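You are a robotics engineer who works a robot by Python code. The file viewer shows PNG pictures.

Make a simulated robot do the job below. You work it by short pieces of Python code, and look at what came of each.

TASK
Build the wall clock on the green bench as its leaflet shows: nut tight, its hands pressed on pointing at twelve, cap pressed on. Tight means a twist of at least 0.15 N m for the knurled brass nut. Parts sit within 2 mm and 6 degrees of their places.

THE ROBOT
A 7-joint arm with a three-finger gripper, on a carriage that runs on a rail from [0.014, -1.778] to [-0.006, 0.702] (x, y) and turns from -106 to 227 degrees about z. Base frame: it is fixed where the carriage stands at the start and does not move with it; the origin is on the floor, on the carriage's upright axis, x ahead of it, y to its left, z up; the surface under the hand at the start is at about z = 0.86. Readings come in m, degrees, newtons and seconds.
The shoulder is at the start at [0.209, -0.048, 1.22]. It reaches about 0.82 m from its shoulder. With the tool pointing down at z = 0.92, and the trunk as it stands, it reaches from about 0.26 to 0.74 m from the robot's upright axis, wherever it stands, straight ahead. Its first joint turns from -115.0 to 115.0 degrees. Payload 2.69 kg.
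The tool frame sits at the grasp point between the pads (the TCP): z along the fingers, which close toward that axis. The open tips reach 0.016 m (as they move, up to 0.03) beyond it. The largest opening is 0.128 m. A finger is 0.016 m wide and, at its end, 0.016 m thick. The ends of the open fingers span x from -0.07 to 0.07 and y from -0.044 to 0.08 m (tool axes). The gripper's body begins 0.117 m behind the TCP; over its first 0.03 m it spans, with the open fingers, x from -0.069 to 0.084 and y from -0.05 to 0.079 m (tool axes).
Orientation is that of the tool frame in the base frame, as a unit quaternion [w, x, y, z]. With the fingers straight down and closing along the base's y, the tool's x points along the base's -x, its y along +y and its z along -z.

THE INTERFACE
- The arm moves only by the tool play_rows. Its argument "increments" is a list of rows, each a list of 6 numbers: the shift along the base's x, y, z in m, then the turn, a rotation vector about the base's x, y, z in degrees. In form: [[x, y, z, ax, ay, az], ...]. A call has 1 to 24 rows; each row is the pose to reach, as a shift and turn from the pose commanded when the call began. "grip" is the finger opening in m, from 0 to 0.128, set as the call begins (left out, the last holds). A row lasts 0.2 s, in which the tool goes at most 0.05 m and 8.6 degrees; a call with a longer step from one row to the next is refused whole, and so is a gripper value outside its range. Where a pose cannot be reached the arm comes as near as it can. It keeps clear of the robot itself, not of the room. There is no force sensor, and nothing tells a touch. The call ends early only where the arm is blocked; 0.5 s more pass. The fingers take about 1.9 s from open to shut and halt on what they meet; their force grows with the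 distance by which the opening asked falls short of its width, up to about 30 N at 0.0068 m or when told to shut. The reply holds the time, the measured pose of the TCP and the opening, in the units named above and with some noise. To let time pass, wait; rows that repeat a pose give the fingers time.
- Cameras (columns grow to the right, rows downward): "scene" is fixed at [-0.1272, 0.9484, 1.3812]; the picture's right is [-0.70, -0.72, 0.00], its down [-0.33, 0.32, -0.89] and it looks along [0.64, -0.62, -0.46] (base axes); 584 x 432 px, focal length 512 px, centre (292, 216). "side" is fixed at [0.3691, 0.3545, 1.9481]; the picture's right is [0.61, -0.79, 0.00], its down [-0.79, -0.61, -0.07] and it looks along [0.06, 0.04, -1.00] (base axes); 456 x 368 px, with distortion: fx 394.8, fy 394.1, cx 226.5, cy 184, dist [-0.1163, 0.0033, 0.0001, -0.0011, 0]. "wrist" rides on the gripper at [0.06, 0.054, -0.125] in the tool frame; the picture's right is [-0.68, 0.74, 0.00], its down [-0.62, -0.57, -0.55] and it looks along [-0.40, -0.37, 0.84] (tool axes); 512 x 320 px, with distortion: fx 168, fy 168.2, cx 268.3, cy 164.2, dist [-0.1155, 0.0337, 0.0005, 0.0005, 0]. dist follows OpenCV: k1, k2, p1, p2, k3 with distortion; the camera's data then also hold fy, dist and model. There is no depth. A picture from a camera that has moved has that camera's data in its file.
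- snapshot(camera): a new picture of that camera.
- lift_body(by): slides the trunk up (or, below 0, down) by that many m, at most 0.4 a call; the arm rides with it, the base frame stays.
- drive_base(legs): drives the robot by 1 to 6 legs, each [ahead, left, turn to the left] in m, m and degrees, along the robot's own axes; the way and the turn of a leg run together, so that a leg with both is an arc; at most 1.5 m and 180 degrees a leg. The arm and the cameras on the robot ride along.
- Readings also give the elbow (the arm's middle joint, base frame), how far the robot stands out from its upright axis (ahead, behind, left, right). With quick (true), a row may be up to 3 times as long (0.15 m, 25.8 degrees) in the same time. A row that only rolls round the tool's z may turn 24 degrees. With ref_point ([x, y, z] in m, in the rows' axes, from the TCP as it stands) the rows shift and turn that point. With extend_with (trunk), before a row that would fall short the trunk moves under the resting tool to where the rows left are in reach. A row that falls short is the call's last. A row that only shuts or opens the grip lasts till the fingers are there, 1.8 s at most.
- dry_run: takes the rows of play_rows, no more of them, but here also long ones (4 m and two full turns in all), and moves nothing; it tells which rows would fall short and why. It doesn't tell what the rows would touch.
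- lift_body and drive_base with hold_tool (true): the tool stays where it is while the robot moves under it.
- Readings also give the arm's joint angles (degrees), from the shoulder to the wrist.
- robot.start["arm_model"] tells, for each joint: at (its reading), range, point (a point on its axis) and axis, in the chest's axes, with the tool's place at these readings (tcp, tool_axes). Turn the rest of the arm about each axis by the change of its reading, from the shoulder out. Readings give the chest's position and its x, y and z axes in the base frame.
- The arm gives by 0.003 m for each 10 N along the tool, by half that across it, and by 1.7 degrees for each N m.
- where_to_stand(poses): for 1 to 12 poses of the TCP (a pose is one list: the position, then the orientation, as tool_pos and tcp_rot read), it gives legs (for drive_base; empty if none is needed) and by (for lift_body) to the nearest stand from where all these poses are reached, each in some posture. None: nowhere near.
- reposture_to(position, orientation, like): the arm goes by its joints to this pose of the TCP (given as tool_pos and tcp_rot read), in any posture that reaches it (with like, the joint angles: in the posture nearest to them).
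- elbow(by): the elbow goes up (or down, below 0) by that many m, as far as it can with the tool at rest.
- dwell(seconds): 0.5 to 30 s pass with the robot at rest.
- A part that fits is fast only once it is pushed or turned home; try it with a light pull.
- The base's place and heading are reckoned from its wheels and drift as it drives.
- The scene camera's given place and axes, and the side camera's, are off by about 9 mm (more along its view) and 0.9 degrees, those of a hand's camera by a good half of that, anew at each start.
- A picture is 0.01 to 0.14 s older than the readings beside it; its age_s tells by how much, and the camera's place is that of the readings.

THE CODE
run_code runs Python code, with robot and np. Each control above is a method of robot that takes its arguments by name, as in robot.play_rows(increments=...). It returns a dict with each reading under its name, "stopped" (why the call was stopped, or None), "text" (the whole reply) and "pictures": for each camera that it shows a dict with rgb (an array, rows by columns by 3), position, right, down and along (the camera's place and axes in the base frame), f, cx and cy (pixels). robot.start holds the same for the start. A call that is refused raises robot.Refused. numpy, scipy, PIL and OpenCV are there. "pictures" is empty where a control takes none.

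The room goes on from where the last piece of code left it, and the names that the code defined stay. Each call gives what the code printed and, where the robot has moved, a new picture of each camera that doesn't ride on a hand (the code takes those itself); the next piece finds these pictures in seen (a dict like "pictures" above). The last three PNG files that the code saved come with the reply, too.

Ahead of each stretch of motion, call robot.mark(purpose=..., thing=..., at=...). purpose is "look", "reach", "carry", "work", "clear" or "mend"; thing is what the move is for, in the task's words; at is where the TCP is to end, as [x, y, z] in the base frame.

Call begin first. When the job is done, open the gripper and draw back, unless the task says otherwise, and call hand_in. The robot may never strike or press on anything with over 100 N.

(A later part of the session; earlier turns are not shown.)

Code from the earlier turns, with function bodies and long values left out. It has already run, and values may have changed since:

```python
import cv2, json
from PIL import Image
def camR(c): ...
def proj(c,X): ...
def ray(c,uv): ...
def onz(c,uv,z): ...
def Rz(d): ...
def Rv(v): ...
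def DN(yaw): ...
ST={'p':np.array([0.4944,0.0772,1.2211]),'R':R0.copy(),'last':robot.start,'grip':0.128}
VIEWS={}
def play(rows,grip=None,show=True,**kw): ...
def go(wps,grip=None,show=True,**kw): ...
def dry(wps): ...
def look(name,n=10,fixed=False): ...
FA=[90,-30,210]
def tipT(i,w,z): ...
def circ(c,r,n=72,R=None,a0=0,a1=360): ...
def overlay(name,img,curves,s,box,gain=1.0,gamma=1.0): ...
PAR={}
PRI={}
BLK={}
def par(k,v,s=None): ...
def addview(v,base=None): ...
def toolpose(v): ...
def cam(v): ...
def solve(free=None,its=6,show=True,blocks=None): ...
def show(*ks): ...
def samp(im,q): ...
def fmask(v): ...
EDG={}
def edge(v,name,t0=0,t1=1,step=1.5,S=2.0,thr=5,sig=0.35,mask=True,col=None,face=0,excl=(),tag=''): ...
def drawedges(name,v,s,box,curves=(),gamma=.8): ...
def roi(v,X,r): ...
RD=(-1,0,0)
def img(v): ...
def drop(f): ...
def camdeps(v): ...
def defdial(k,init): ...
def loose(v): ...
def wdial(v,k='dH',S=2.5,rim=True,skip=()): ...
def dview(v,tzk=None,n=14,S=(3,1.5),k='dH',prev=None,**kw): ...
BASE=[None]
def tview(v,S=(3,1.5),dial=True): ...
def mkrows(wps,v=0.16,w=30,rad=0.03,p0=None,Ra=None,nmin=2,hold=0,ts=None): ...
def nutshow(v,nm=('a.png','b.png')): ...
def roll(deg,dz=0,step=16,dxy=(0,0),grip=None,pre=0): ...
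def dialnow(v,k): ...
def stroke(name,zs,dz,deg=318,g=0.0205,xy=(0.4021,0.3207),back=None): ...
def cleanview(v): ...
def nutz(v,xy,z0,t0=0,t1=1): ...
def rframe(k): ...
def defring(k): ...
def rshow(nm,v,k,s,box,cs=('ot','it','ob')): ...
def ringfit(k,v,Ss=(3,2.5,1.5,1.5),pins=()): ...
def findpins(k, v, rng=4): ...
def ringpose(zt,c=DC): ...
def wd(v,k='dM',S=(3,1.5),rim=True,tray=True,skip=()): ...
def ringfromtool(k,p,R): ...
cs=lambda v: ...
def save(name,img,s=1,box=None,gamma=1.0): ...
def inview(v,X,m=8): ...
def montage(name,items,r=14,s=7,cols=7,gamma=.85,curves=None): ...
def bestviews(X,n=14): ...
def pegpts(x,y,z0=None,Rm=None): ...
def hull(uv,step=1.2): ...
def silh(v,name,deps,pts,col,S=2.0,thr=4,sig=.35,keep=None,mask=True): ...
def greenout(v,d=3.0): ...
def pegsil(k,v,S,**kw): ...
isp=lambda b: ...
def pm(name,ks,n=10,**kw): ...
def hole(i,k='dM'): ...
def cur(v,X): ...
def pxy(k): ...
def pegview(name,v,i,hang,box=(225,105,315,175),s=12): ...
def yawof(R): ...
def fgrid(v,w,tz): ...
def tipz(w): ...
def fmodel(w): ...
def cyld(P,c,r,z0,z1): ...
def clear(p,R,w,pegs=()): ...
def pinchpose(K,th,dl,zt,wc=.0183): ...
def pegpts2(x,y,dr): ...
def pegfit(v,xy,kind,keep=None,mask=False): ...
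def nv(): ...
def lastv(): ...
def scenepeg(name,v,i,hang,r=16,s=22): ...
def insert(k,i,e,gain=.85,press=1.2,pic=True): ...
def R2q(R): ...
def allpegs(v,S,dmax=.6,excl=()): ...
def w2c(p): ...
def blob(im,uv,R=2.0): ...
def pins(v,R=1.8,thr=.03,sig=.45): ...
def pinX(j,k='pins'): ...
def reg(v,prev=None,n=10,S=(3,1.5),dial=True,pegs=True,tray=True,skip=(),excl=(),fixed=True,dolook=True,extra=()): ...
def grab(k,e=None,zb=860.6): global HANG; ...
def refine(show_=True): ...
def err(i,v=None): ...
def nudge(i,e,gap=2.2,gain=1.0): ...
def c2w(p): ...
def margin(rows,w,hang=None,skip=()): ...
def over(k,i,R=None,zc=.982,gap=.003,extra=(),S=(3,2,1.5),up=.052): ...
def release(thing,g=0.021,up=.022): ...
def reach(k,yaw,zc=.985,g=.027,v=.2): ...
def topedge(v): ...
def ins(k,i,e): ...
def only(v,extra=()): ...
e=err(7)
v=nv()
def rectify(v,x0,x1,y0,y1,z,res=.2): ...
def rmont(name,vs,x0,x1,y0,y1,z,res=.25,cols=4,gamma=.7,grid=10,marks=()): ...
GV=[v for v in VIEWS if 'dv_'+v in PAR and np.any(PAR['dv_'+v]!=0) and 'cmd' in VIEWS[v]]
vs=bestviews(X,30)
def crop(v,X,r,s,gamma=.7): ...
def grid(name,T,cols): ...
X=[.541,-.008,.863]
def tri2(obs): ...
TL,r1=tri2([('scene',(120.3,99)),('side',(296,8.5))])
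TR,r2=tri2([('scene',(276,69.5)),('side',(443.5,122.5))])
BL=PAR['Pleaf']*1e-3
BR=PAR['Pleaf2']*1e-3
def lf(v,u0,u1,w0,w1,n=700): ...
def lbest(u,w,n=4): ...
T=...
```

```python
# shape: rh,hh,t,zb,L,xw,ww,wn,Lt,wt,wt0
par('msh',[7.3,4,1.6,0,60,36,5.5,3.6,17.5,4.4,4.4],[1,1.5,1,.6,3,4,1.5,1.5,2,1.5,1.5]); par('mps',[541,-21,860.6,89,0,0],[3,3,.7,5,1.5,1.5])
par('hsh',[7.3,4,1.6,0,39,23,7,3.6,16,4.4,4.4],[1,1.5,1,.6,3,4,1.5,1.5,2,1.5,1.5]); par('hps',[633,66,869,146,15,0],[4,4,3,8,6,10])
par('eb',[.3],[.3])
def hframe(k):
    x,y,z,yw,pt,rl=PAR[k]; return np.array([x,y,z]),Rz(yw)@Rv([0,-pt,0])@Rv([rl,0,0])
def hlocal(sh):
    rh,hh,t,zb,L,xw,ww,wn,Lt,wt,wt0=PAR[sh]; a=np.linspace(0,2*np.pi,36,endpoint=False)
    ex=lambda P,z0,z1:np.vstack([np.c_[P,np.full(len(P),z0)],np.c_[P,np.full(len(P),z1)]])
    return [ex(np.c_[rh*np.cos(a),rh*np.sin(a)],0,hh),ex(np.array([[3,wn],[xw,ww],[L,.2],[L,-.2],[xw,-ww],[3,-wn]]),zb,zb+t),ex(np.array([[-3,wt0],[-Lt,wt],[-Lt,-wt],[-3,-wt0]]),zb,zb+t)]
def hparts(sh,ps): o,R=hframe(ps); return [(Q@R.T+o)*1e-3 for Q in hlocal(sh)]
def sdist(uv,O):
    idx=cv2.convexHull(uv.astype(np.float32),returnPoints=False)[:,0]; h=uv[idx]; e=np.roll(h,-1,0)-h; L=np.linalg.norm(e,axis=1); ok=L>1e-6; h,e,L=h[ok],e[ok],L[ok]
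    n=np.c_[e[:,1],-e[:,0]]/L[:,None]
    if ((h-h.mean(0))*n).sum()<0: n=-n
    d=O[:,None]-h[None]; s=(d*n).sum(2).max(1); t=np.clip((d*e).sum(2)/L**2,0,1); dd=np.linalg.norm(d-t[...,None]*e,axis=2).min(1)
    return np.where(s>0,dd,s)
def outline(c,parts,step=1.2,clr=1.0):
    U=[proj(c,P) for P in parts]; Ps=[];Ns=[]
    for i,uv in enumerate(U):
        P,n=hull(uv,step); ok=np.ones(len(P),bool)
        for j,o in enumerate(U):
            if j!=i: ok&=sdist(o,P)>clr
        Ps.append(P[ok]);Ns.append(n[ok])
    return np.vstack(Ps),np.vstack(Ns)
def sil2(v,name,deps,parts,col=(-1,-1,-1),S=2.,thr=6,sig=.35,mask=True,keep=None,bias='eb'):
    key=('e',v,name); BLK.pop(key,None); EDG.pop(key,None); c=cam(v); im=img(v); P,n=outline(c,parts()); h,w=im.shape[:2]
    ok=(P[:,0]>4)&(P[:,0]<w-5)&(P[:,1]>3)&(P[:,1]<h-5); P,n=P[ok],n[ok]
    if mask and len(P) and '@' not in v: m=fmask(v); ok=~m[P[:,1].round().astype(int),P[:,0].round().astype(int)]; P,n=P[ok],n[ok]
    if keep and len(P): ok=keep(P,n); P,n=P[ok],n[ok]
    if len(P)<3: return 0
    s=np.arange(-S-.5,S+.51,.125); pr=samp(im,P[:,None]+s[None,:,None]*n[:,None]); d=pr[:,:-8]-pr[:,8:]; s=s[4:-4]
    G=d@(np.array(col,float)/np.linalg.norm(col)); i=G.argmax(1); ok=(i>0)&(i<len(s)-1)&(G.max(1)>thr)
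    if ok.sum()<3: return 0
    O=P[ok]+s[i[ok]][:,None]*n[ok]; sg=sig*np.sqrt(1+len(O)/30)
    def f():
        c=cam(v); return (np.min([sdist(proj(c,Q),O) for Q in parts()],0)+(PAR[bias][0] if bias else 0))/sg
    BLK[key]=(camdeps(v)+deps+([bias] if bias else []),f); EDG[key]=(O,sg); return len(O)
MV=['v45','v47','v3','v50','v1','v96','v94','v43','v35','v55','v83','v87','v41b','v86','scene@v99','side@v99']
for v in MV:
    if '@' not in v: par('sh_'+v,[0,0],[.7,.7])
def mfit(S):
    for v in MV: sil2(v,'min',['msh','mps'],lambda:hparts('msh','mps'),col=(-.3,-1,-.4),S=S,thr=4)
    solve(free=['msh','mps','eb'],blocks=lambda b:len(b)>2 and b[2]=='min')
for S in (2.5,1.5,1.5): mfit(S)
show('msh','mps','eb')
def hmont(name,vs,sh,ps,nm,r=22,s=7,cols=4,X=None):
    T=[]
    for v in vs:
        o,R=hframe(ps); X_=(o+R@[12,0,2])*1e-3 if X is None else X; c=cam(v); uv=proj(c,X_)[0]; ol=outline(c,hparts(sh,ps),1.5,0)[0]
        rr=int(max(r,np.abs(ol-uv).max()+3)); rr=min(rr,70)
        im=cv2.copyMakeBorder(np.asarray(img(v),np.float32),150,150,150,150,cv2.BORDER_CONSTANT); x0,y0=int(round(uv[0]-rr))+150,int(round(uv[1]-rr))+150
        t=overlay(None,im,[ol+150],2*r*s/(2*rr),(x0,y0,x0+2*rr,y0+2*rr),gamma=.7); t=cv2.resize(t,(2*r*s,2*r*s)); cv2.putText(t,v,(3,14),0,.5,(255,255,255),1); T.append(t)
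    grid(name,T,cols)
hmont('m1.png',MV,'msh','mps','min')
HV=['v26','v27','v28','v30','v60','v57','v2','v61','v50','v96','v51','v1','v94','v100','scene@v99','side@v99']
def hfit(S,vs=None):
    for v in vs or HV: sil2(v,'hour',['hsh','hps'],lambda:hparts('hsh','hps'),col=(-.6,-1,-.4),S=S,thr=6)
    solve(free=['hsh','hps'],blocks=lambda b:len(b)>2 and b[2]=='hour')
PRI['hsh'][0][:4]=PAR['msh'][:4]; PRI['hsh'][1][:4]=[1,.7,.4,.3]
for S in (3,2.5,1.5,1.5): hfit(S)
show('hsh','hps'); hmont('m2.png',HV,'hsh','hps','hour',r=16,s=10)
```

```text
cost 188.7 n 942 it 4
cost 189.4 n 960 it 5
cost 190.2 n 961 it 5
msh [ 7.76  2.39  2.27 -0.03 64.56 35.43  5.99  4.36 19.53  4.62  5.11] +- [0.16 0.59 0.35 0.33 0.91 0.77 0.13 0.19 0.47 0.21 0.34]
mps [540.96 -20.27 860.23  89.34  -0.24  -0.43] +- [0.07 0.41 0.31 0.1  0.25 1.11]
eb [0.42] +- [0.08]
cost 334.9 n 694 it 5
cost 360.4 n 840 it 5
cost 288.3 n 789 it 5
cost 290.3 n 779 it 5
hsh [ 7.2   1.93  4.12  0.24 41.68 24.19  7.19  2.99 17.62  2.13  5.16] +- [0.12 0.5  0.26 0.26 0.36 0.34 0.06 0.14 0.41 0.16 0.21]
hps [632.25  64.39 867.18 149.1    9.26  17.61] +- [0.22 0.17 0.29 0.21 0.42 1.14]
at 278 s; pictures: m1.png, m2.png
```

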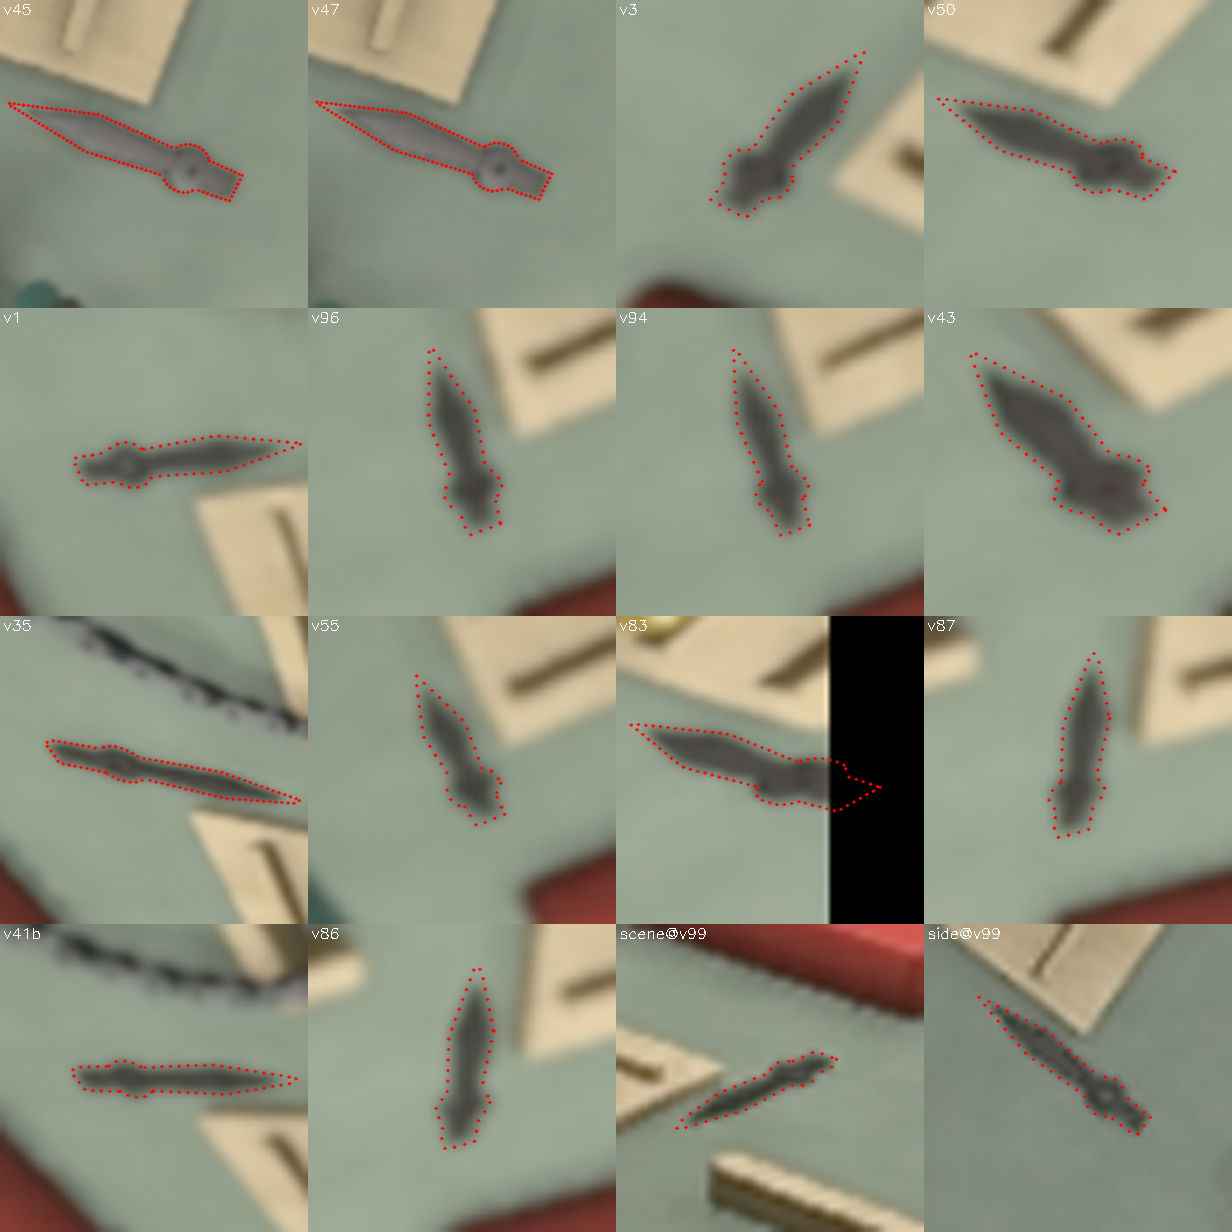

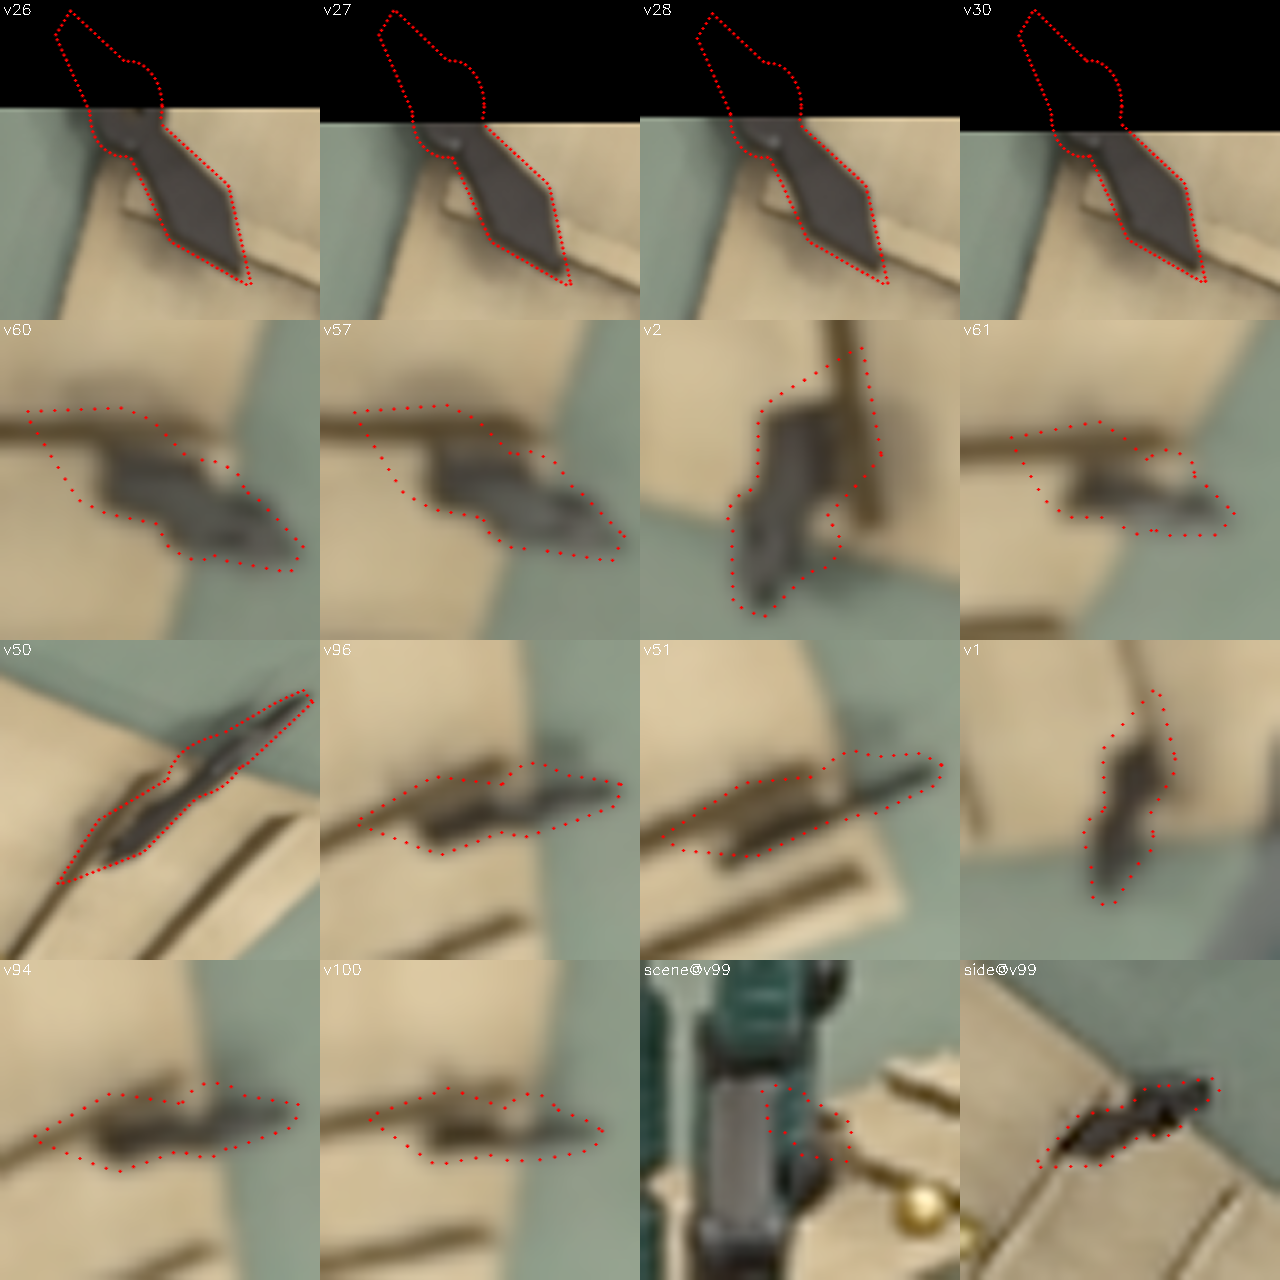

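```python
drop(lambda b:len(b)>2 and b[2]=='hour')
par('hsh',[7.7,3,2,0,41,24,7,3.6,16,4.4,4.4],[.5,.7,.4,.3,3,4,1.5,1.5,2,1,1]); par('hps',[632.5,65.5,870.5,148,13,-20],[4,4,3,8,6,10])
def neutral(v,d=1.3):
    def keep(P,n):
        q=samp(img(v),(P-d*n)[:,None])[:,0]; return (q[:,0]-q[:,2]<.3*q[:,0])&(q[:,1]<q[:,0]+6)
    return keep
HV=['v26','v27','v28','v30','v60','v57','v2','v61','v50','v96','v51','v1','v94','v100','scene@v56','side@v99']
def hfit(S,vs=None,free=('hsh','hps')):
    for v in vs or HV: sil2(v,'hour',['hsh','hps'],lambda:hparts('hsh','hps'),col=(-.6,-1,-.4),S=S,thr=8,keep=neutral(v))
    solve(free=list(free),blocks=lambda b:len(b)>2 and b[2]=='hour')
hfit(2.5,free=['hps'])
for S in (2,1.5,1.2): hfit(S)
show('hsh','hps'); print(hframe('hps')[1][:,2]); hmont('m2.png',HV,'hsh','hps','hour',r=16,s=10)
```

```text
cost 82.7 n 171 it 5
cost 65.6 n 255 it 5
cost 62.9 n 165 it 5
cost 47.0 n 144 it 5
hsh [ 8.16  3.24  2.92  0.12 37.24 23.26  7.2   4.14 17.42  3.99  5.58] +- [0.3  0.47 0.24 0.21 1.17 1.69 0.73 1.17 0.72 0.28 0.78]
hps [632.03  66.03 870.91 147.69  15.56 -24.04] +- [0.39 0.32 0.38 0.83 1.11 2.01]
[-0.0107 -0.4752  0.8798]
at 278 s; pictures: m2.png
```

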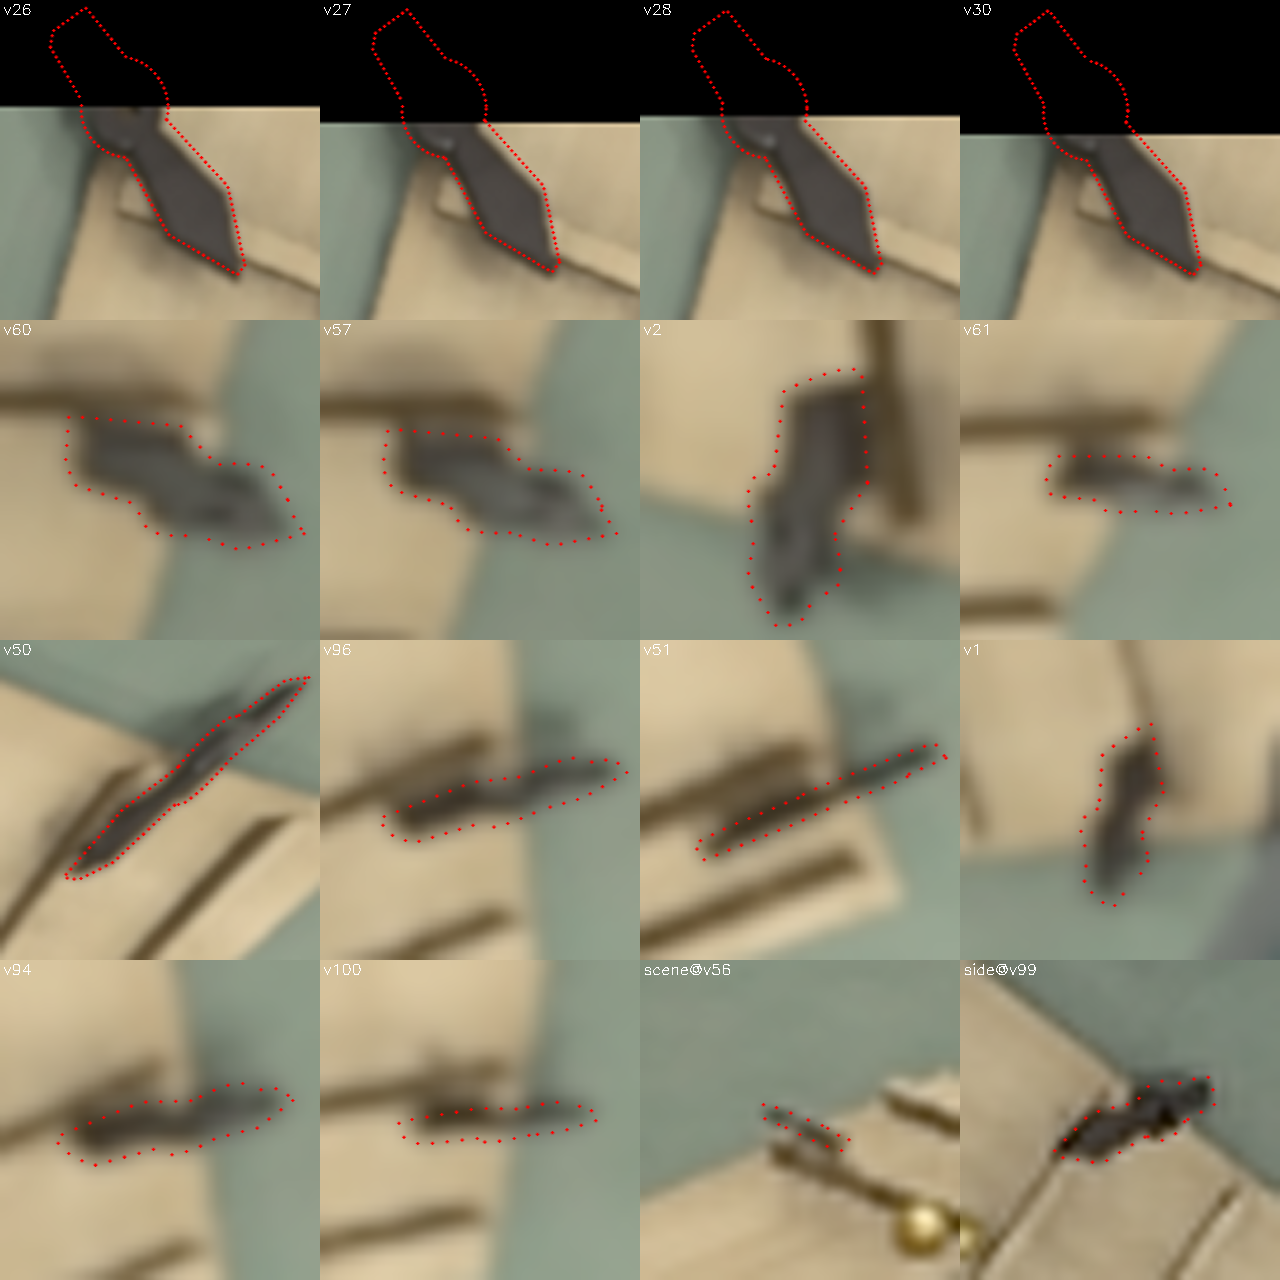

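```python
def hubc(sh,ps): o,R=hframe(ps); return o+R[:,2]*PAR[sh][1]/2
def hubpinch(H,az,phi,dl=1.0,rf=17.9):
    a=np.radians(az+phi+180); return H[:2]+(rf/2+dl)*np.array([np.cos(a),np.sin(a)]), az+phi+180-330
H=hubc('hsh','hps'); C,yw=hubpinch(H,PAR['hps'][3],0); print(H,C,yw)
tg=w2c([*(C*1e-3),.8967]); robot.mark(purpose='reach',thing='hour hand',at=[float(x) for x in tg])
p0=ST['p']; m1=p0+(tg-p0)*.03; m1[2]=.992; m2=p0+(tg-p0)*.45; m2[2]=.992
wps=[(m1,None,.14),(m2,DN(-5),.2),(tg+[0,0,.06],DN(yw),.2),(tg+[0,0,.022],None,.06)]
rows=mkrows(wps); print(margin(rows,.028)[1::2]); print(dry([(w[0],w[1]) for w in wps]+[(tg,None)]))
play(rows,grip=.028)
v=nv(); p,R=reg(v,S=(3,2,1.5)); print(p*1e3)
save('a.png',img(v),2,gamma=.8)
c=cam(v); overlay('b.png',img(v),[outline(c,hparts('hsh','hps'),1.5,0)[0]],10,(220,65,320,165),gamma=.7)
```

```text
[632.0175  65.2575 872.3392] [640.4267  59.9389] -2.311774639516443
[(15.5, 'h7'), (19.8, 'shaft'), (15.7, 'shaft'), (14.1, 'shaft'), (27.5, 'h3'), (29.2, 'h2'), (42.0, 'dial'), (66.2, 'dial'), (72.0, 'tray'), (66.5, 'tray'), (61.1, 'tray'), (55.4, 'tray'), (47.3, 'tray'), (36.7, 'tray'), (25.3, 'tray'), (17.3, 'tray'), (14.3, 'tray')]
every row is in reach
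t 282.0 cmd [0.6384 0.0618 0.9213] meas-cmd mm [ 2.  -3.7 -1.2] deg [0.47 0.45 0.13] w 0.0275 q [11.0, -10.2, 42.6, 83.1, -16.9, 64.2, -16.3] chest 1.1206  
dv_v113 [-0.31 -1.13  1.56  0.03  0.11 -0.14] +- [0.2  0.36 0.32 0.14 0.16 0.07]
[639.8746  58.5955 920.5485]
at 282 s; pictures: scene, side, a.png, b.png
```

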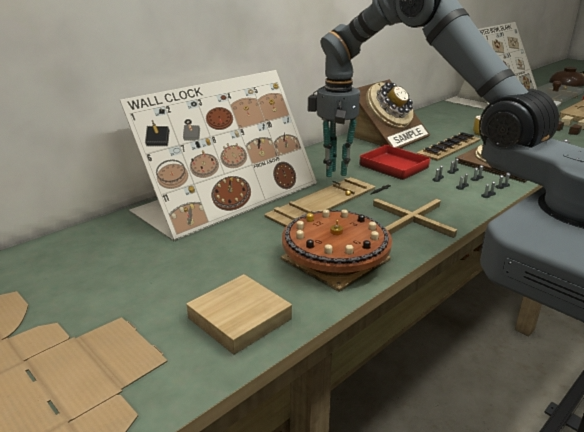

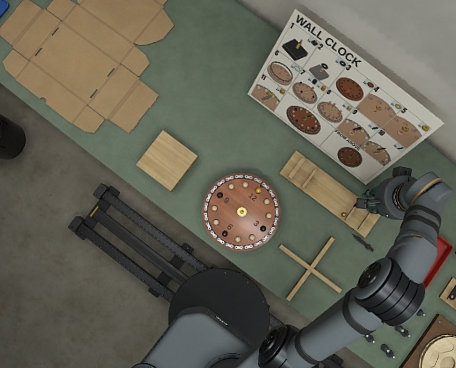

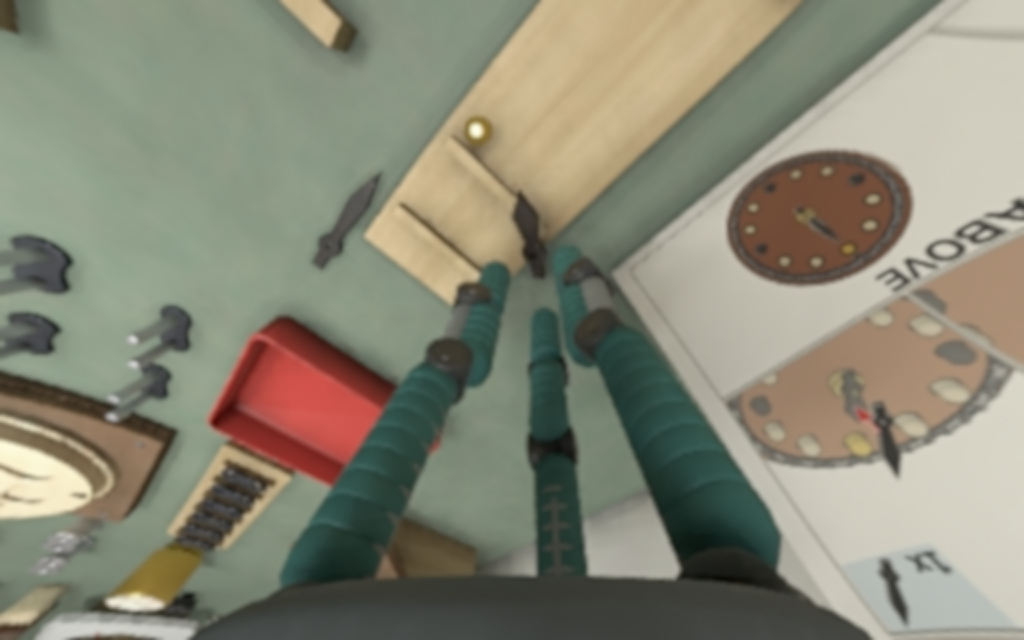

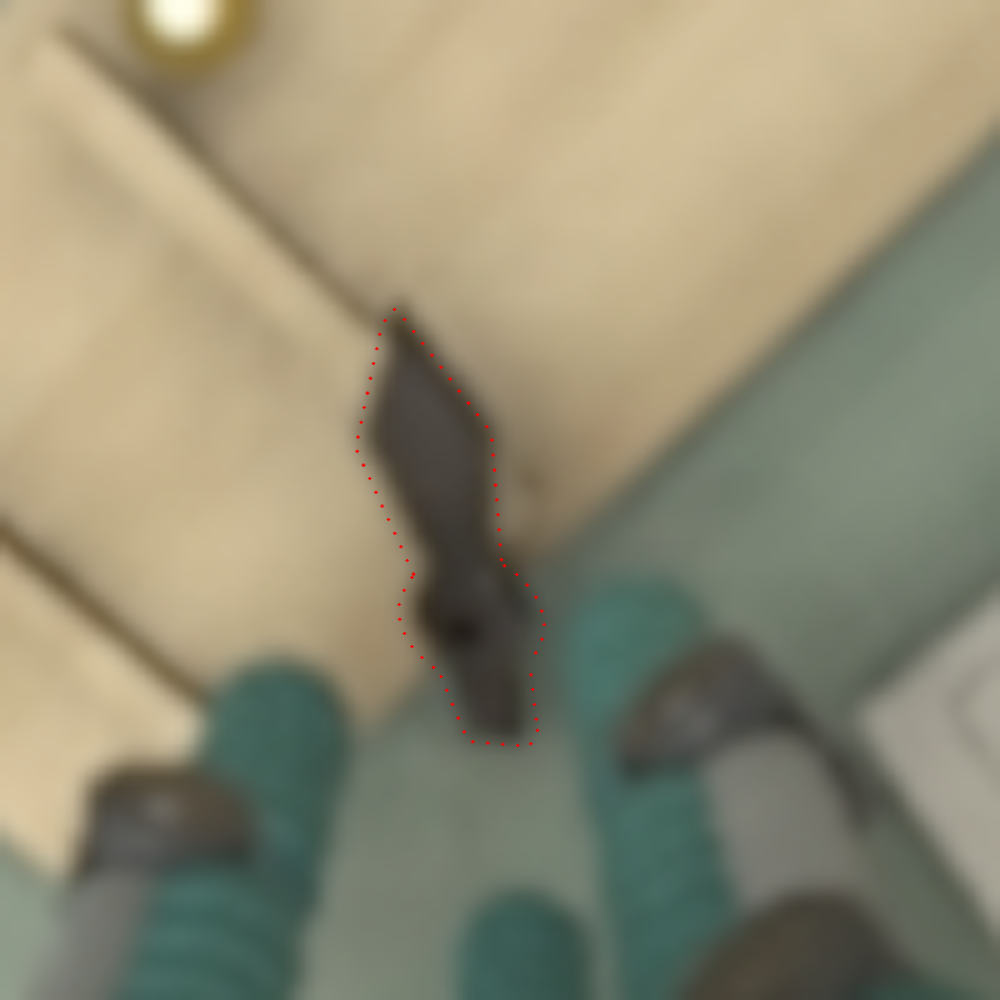

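```python
def stretch(im,lo,hi): return np.clip((np.asarray(im,np.float32)-lo)/(hi-lo),0,1)*255
look('v113b',30); VIEWS['v113']['rgb']=(np.asarray(VIEWS['v113b']['rgb'],np.float32)*3+np.asarray(VIEWS['v113']['rgb'],np.float32))/4
A=overlay(None,stretch(img('v113'),10,110),[],16,(245,92,285,145)); B=overlay(None,stretch(img('v113'),30,150),[],16,(150,84,195,137)); Image.fromarray(np.hstack([A,B])).save('a.png')
T=[lf('v113',.79,.99,.38,.68,600),lf('v113',.85,.99,.38,.50,600)]; m=max(t.shape[0] for t in T); Image.fromarray(np.hstack([np.pad(t,((0,m-t.shape[0]),(0,0),(0,0))) for t in T])).save('b.png')
A=overlay(None,stretch(img('v26'),10,110),[],16,(225,0,275,40)) ; uv=proj(cam('v26'),[.625,.07,.874])[0].astype(int); A=overlay(None,stretch(img('v26'),10,110),[],14,(uv[0]-30,0,uv[0]+30,50))
uv=proj(cam('v47'),[.541,-.021,.863])[0].astype(int); B=overlay(None,stretch(img('v47'),40,150),[],14,(uv[0]-25,uv[1]-25,uv[0]+25,uv[1]+25)); Image.fromarray(np.hstack([A,B])).save('c.png')
```

```text
at 282 s; pictures: a.png, b.png, c.png
```

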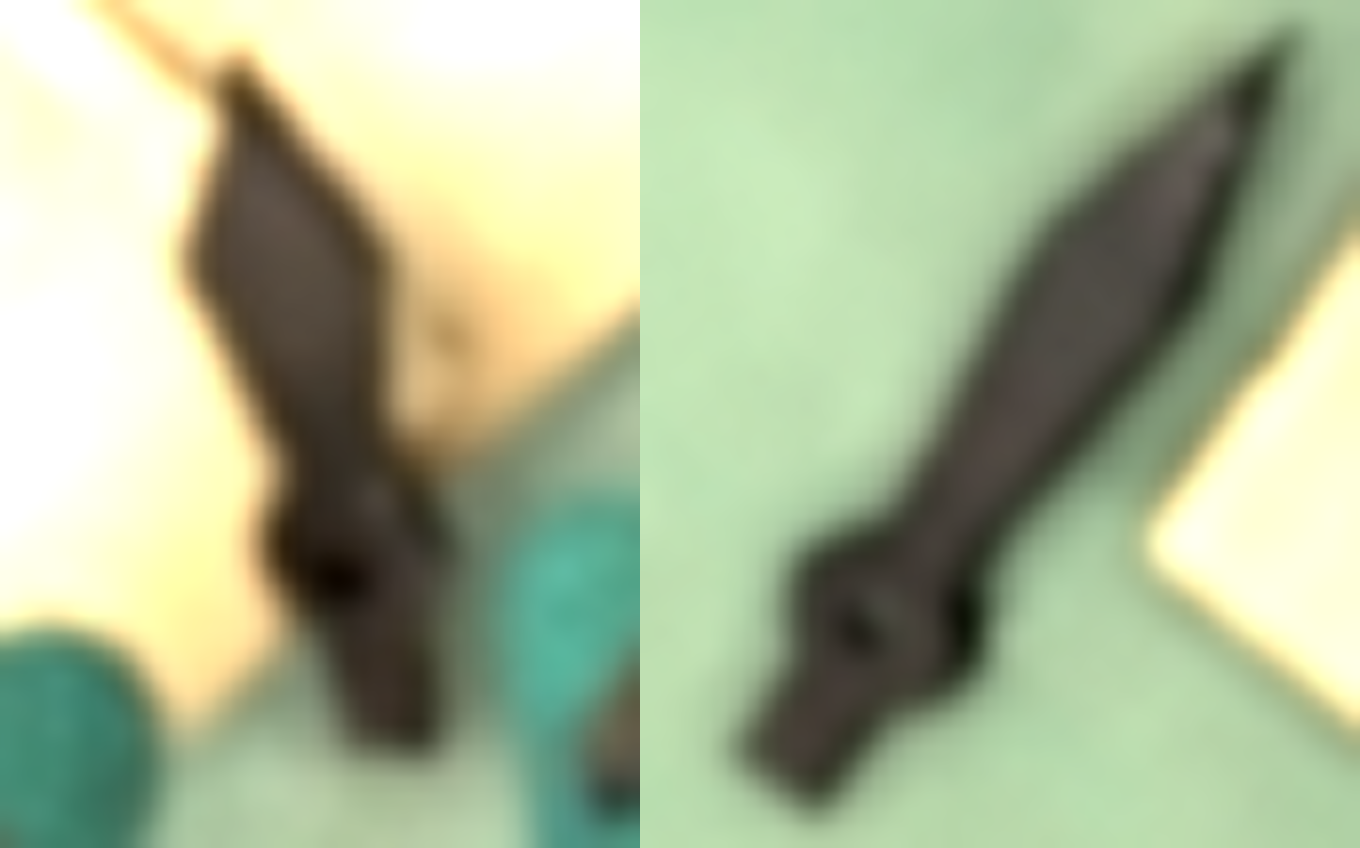

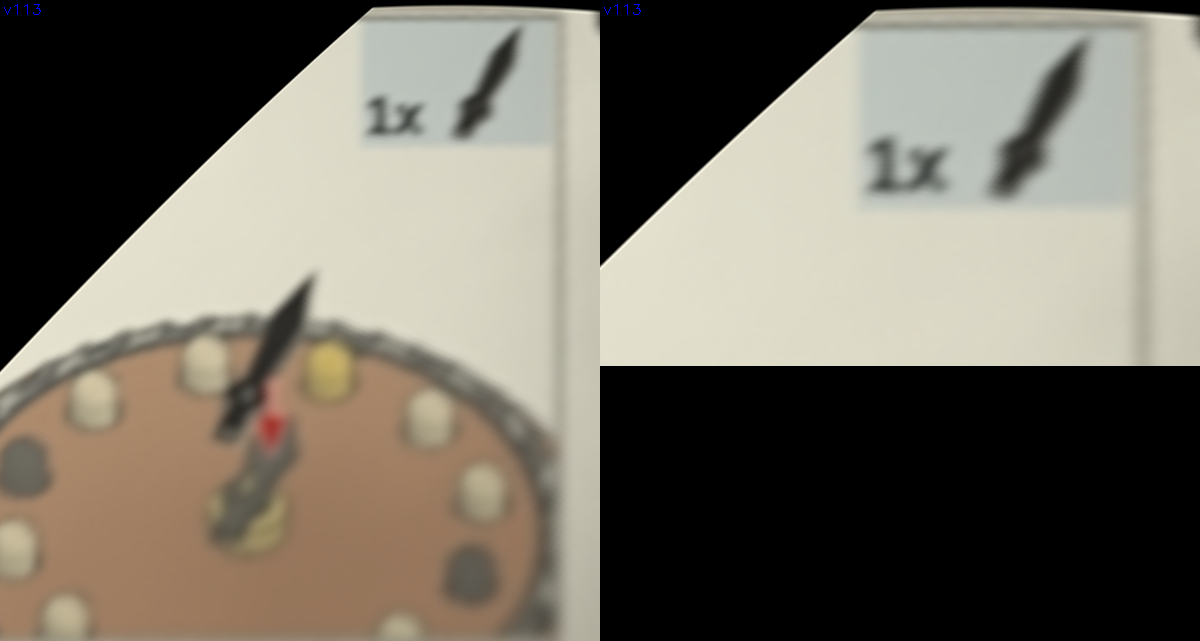

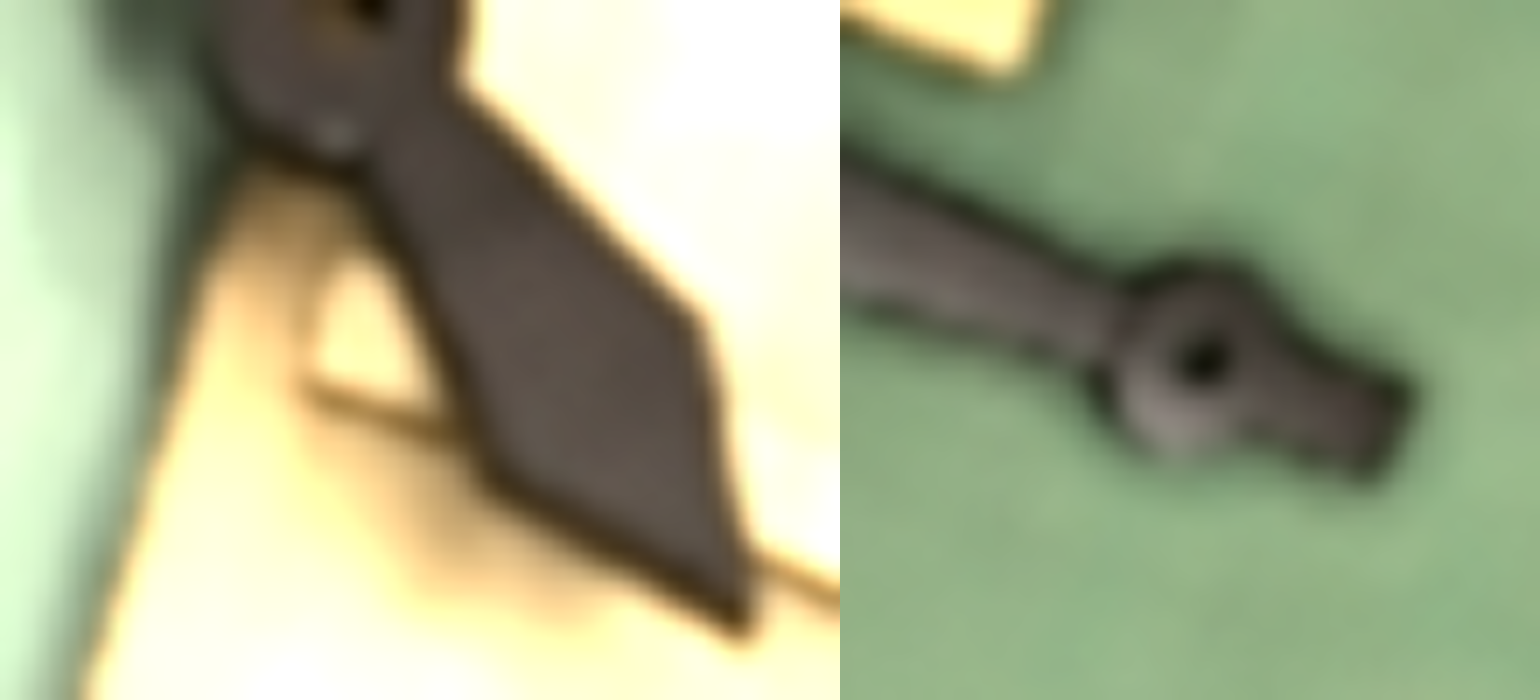

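```python
def neutral(v,d=1.6):
    def keep(P,n):
        q=samp(img(v),(P-d*n)[:,None])[:,0]; return (q[:,0]-q[:,2]<.36*q[:,0])&(q[:,1]<q[:,0]+8)
    return keep
HV=['v113','v26','v28','v60','v57','v2','v50','v96','v51','v1','v94','side@v99']; MV=['v113']+MV
PRI['hsh']=(np.array([7.4,3,2,0,40,24,7,3.6,16,4.4,4.4]),np.array([.5,.7,.5,.1,3,4,1.5,1.5,2,1,1])); PRI['msh'][1][3]=.1; PRI['msh'][0][1]=3
for S in (2,1.5,1.5):
    for v in MV: sil2(v,'min',['msh','mps'],lambda:hparts('msh','mps'),col=(-.3,-1,-.4),S=S,thr=4)
    for v in HV: sil2(v,'hour',['hsh','hps'],lambda:hparts('hsh','hps'),col=(-.6,-1,-.4),S=S,thr=6,keep=neutral(v),sig=.2 if v=='v113' else .35)
    solve(free=['msh','mps','hsh','hps','eb','dv_v113'],blocks=lambda b:(len(b)>2 and b[2] in('min','hour')) or b[1]=='v113')
show('msh','mps','hsh','hps','eb','dv_v113'); print(hframe('hps')[1][:,2],toolpose('v113')[0])
hmont('m2.png',HV,'hsh','hps','hour',r=16,s=10)
H=hubc('hsh','hps'); C,yw=hubpinch(H,PAR['hps'][3],0); print(H,C,yw)
P=np.vstack(hparts('hsh','hps'))*1e3; print('lowest',P[P[:,2].argsort()[:3]].round(1)); Q=hparts('hsh','hps')[0]*1e3; print('hub lowest',Q[Q[:,2].argmin()].round(1))
```

```text
cost 317.4 n 1543 it 5
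cost 313.9 n 1529 it 5
cost 310.6 n 1511 it 5
msh [ 7.72  1.63  2.03  0.01 63.34 35.56  5.88  4.19 19.32  4.31  5.05] +- [0.14 0.46 0.29 0.1  0.72 0.67 0.11 0.17 0.4  0.19 0.32]
mps [541.   -20.37 860.28  89.34  -0.38  -0.22] +- [0.06 0.34 0.22 0.09 0.23 1.05]
hsh [ 7.72  3.28  3.14 -0.01 37.61 23.51  7.23  3.29 18.85  3.69  4.51] +- [0.13 0.33 0.21 0.09 0.57 0.45 0.14 0.22 0.43 0.17 0.4 ]
hps [631.35  66.7  871.26 146.06  17.39 -22.55] +- [0.27 0.22 0.24 0.21 0.4  1.29]
eb [0.32] +- [0.06]
dv_v113 [-0.26 -0.83  1.78 -0.06  0.19 -0.18] +- [0.16 0.16 0.24 0.11 0.14 0.05]
[ 0.015  -0.4723  0.8813] [0.6399 0.0589 0.9208]
[631.3702  65.9231 872.7023] [639.6248  60.3676] -3.941185899082143
lowest [[644.   54.1 864.3]
 [648.5  59.3 867. ]
 [644.1  52.6 867. ]]
hub lowest [631.7  59.9 867.6]
at 282 s; pictures: m2.png
```

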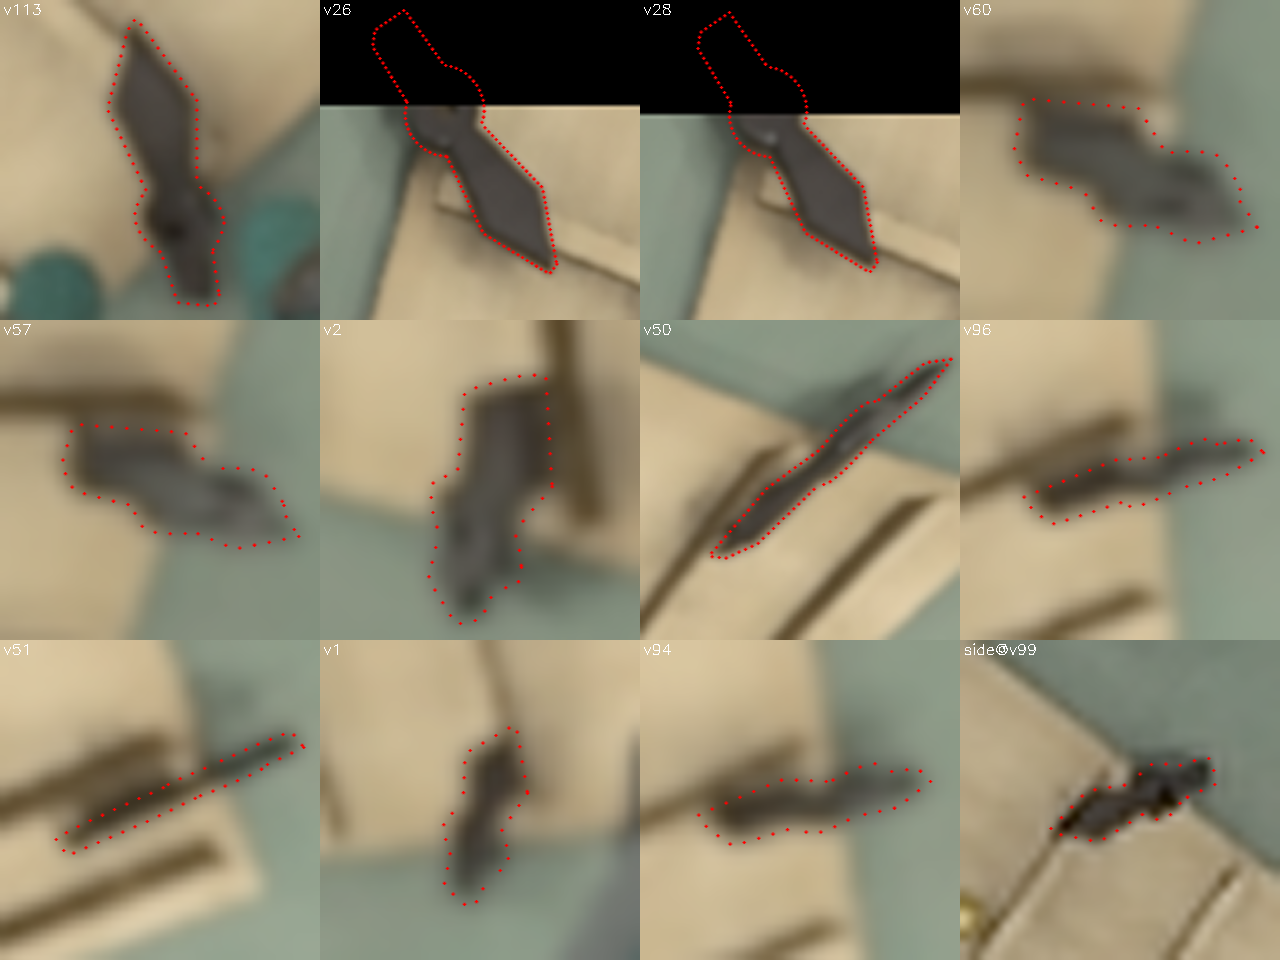

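```python
v0=lastv(); p,R=toolpose(v0); yw0=yawof(ST['R']); C,yw=hubpinch(H,PAR['hps'][3],yw0-(PAR['hps'][3]-150)); print(C,yw,yw0)
want=np.r_[C*1e-3,.8968]; tgt=ST['p']+want-p-R[:,2]*[.027,.027,0]
go([(tgt+[0,0,.012],None),(tgt,None,.025)],v=.035)
def hreg(v,prev=None,hand='hour',S=(2,1.5),free=()):
    look(v,14,fixed=True); addview(v,BASE[0]); loose(v)
    if prev: PAR['dv_'+v]=PAR['dv_'+prev].copy(); PRI['dv_'+v]=(PAR['dv_'+v].copy(),np.array([.6,.6,.6,.1,.1,.1]))
    for s in S:
        for i in range(4): edge(v,'tray%d'%i,.03,.97,col=RD,S=s,step=3)
        if 'min' in LYING: sil2(v,'min',['msh','mps'],lambda:hparts('msh','mps'),col=(-.3,-1,-.4),S=s,thr=4)
        if 'hour' in LYING: sil2(v,'hour',['hsh','hps'],lambda:hparts('hsh','hps'),col=(-.6,-1,-.4),S=s,thr=6,keep=neutral(v))
        only(v,free)
    show('dv_'+v); return toolpose(v)
LYING={'min','hour'}
v=nv(); p,R=hreg(v,v0); print('true',(p*1e3).round(2),'want',(want*1e3).round(2))
def tipcirc(v,w): p,R=toolpose(v); return np.vstack([proj(cam(v),p+circ(tipT(i,w,tipz(w)),.008,24)@R.T) for i in range(3)])
c=cam(v); overlay('b.png',img(v),[outline(c,hparts('hsh','hps'),1.5,0)[0],tipcirc(v,.0275)],11,(225,90,315,175),gamma=.7)
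```

```text
[639.7794  60.6046] -2.311774639516443 -2.311774639516429
t 283.4 cmd [0.6383 0.0634 0.8973] meas-cmd mm [ 1.3 -4.2 -0.6] deg [0.47 0.45 0.13] w 0.0275 q [10.9, -10.3, 44.7, 85.0, -15.4, 59.3, -14.6] chest 1.1207  
dv_v114 [-1.63 -1.14  3.   -0.09  0.23 -0.18] +- [0.08 0.14 0.19 0.08 0.09 0.04]
true [638.49  60.29 898.02] want [639.78  60.6  896.8 ]
at 283 s; pictures: scene, side, b.png
```

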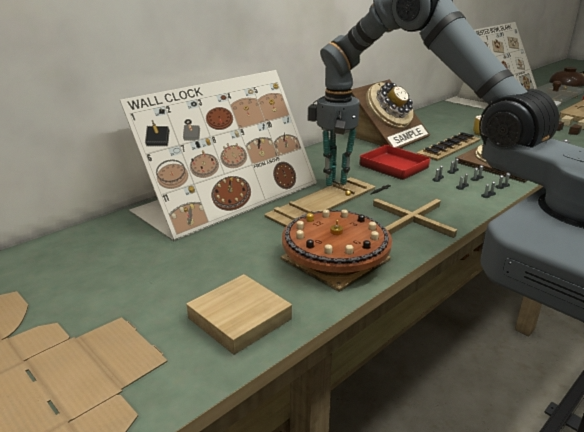

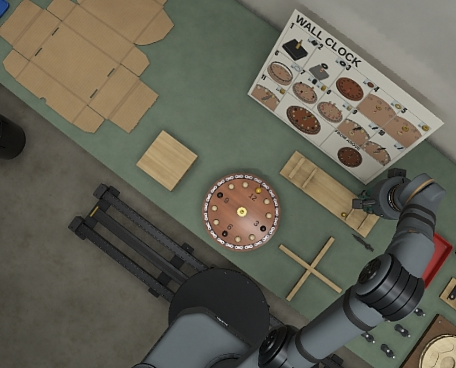

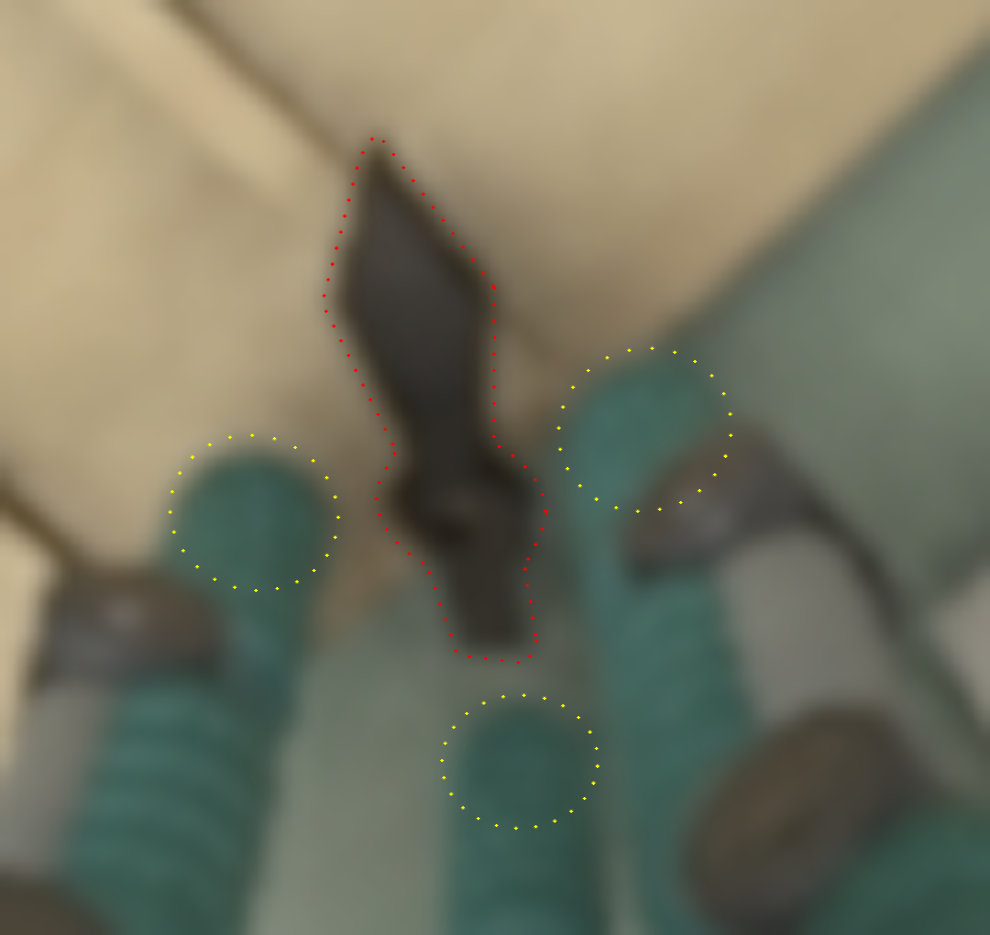

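```python
def greenness(v): im=np.asarray(img(v),np.float32); return (im[...,1]-im[...,0])/(im.sum(2)+10)
def tipedge(v,i,w):
    c=cam('tool'); a=np.radians(FA[i]); P=np.vstack([circ(tipT(i,w,tipz(w)-d),.008,60) for d in (0,.01)]); uv,n=hull(proj(c,P),.7); top=(n[:,1]<-.25); uv,n=uv[top],n[top]
    s=np.arange(-4,3,.125); pr=samp(np.asarray(img(v),np.float32),uv[:,None]+s[None,:,None]*n[:,None]); g=np.log(pr[...,0]+5); d=g[:,8:]-g[:,:-8]; o=s[4:-4][d.argmax(1)]
    A=np.c_[n,np.ones(len(n))]; return np.linalg.lstsq(A[:,:2],o+1.0,rcond=None)[0].round(2),round(float(np.median(o)),2)
for vv in ('v113','v114'): print(vv,[tipedge(vv,i,.0275) for i in range(3)])
c=cam('scene'); T=[]
for vv in ('v113','v114'):
    p,R=toolpose(vv); T.append(overlay(None,img('scene@'+vv),[np.vstack([proj(c,p+circ(tipT(i,.0275,.0294),.0078,20)@R.T) for i in range(3)])],14,roi('scene',[.635,.06,.885],26),gamma=.8))
Image.fromarray(np.hstack(T)).save('a.png')
drawedges('b.png','v114',2,(0,0,512,320))
```

```text
v113 [(array([ 0.61, -0.06]), -0.88), (array([-0.15,  0.99]), -1.75), (array([-0.02,  0.4 ]), -1.38)]
v114 [(array([ 1.2 , -0.76]), -0.5), (array([-0.01,  0.93]), -1.75), (array([0.14, 0.31]), -1.38)]
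at 283 s; pictures: a.png, b.png
```

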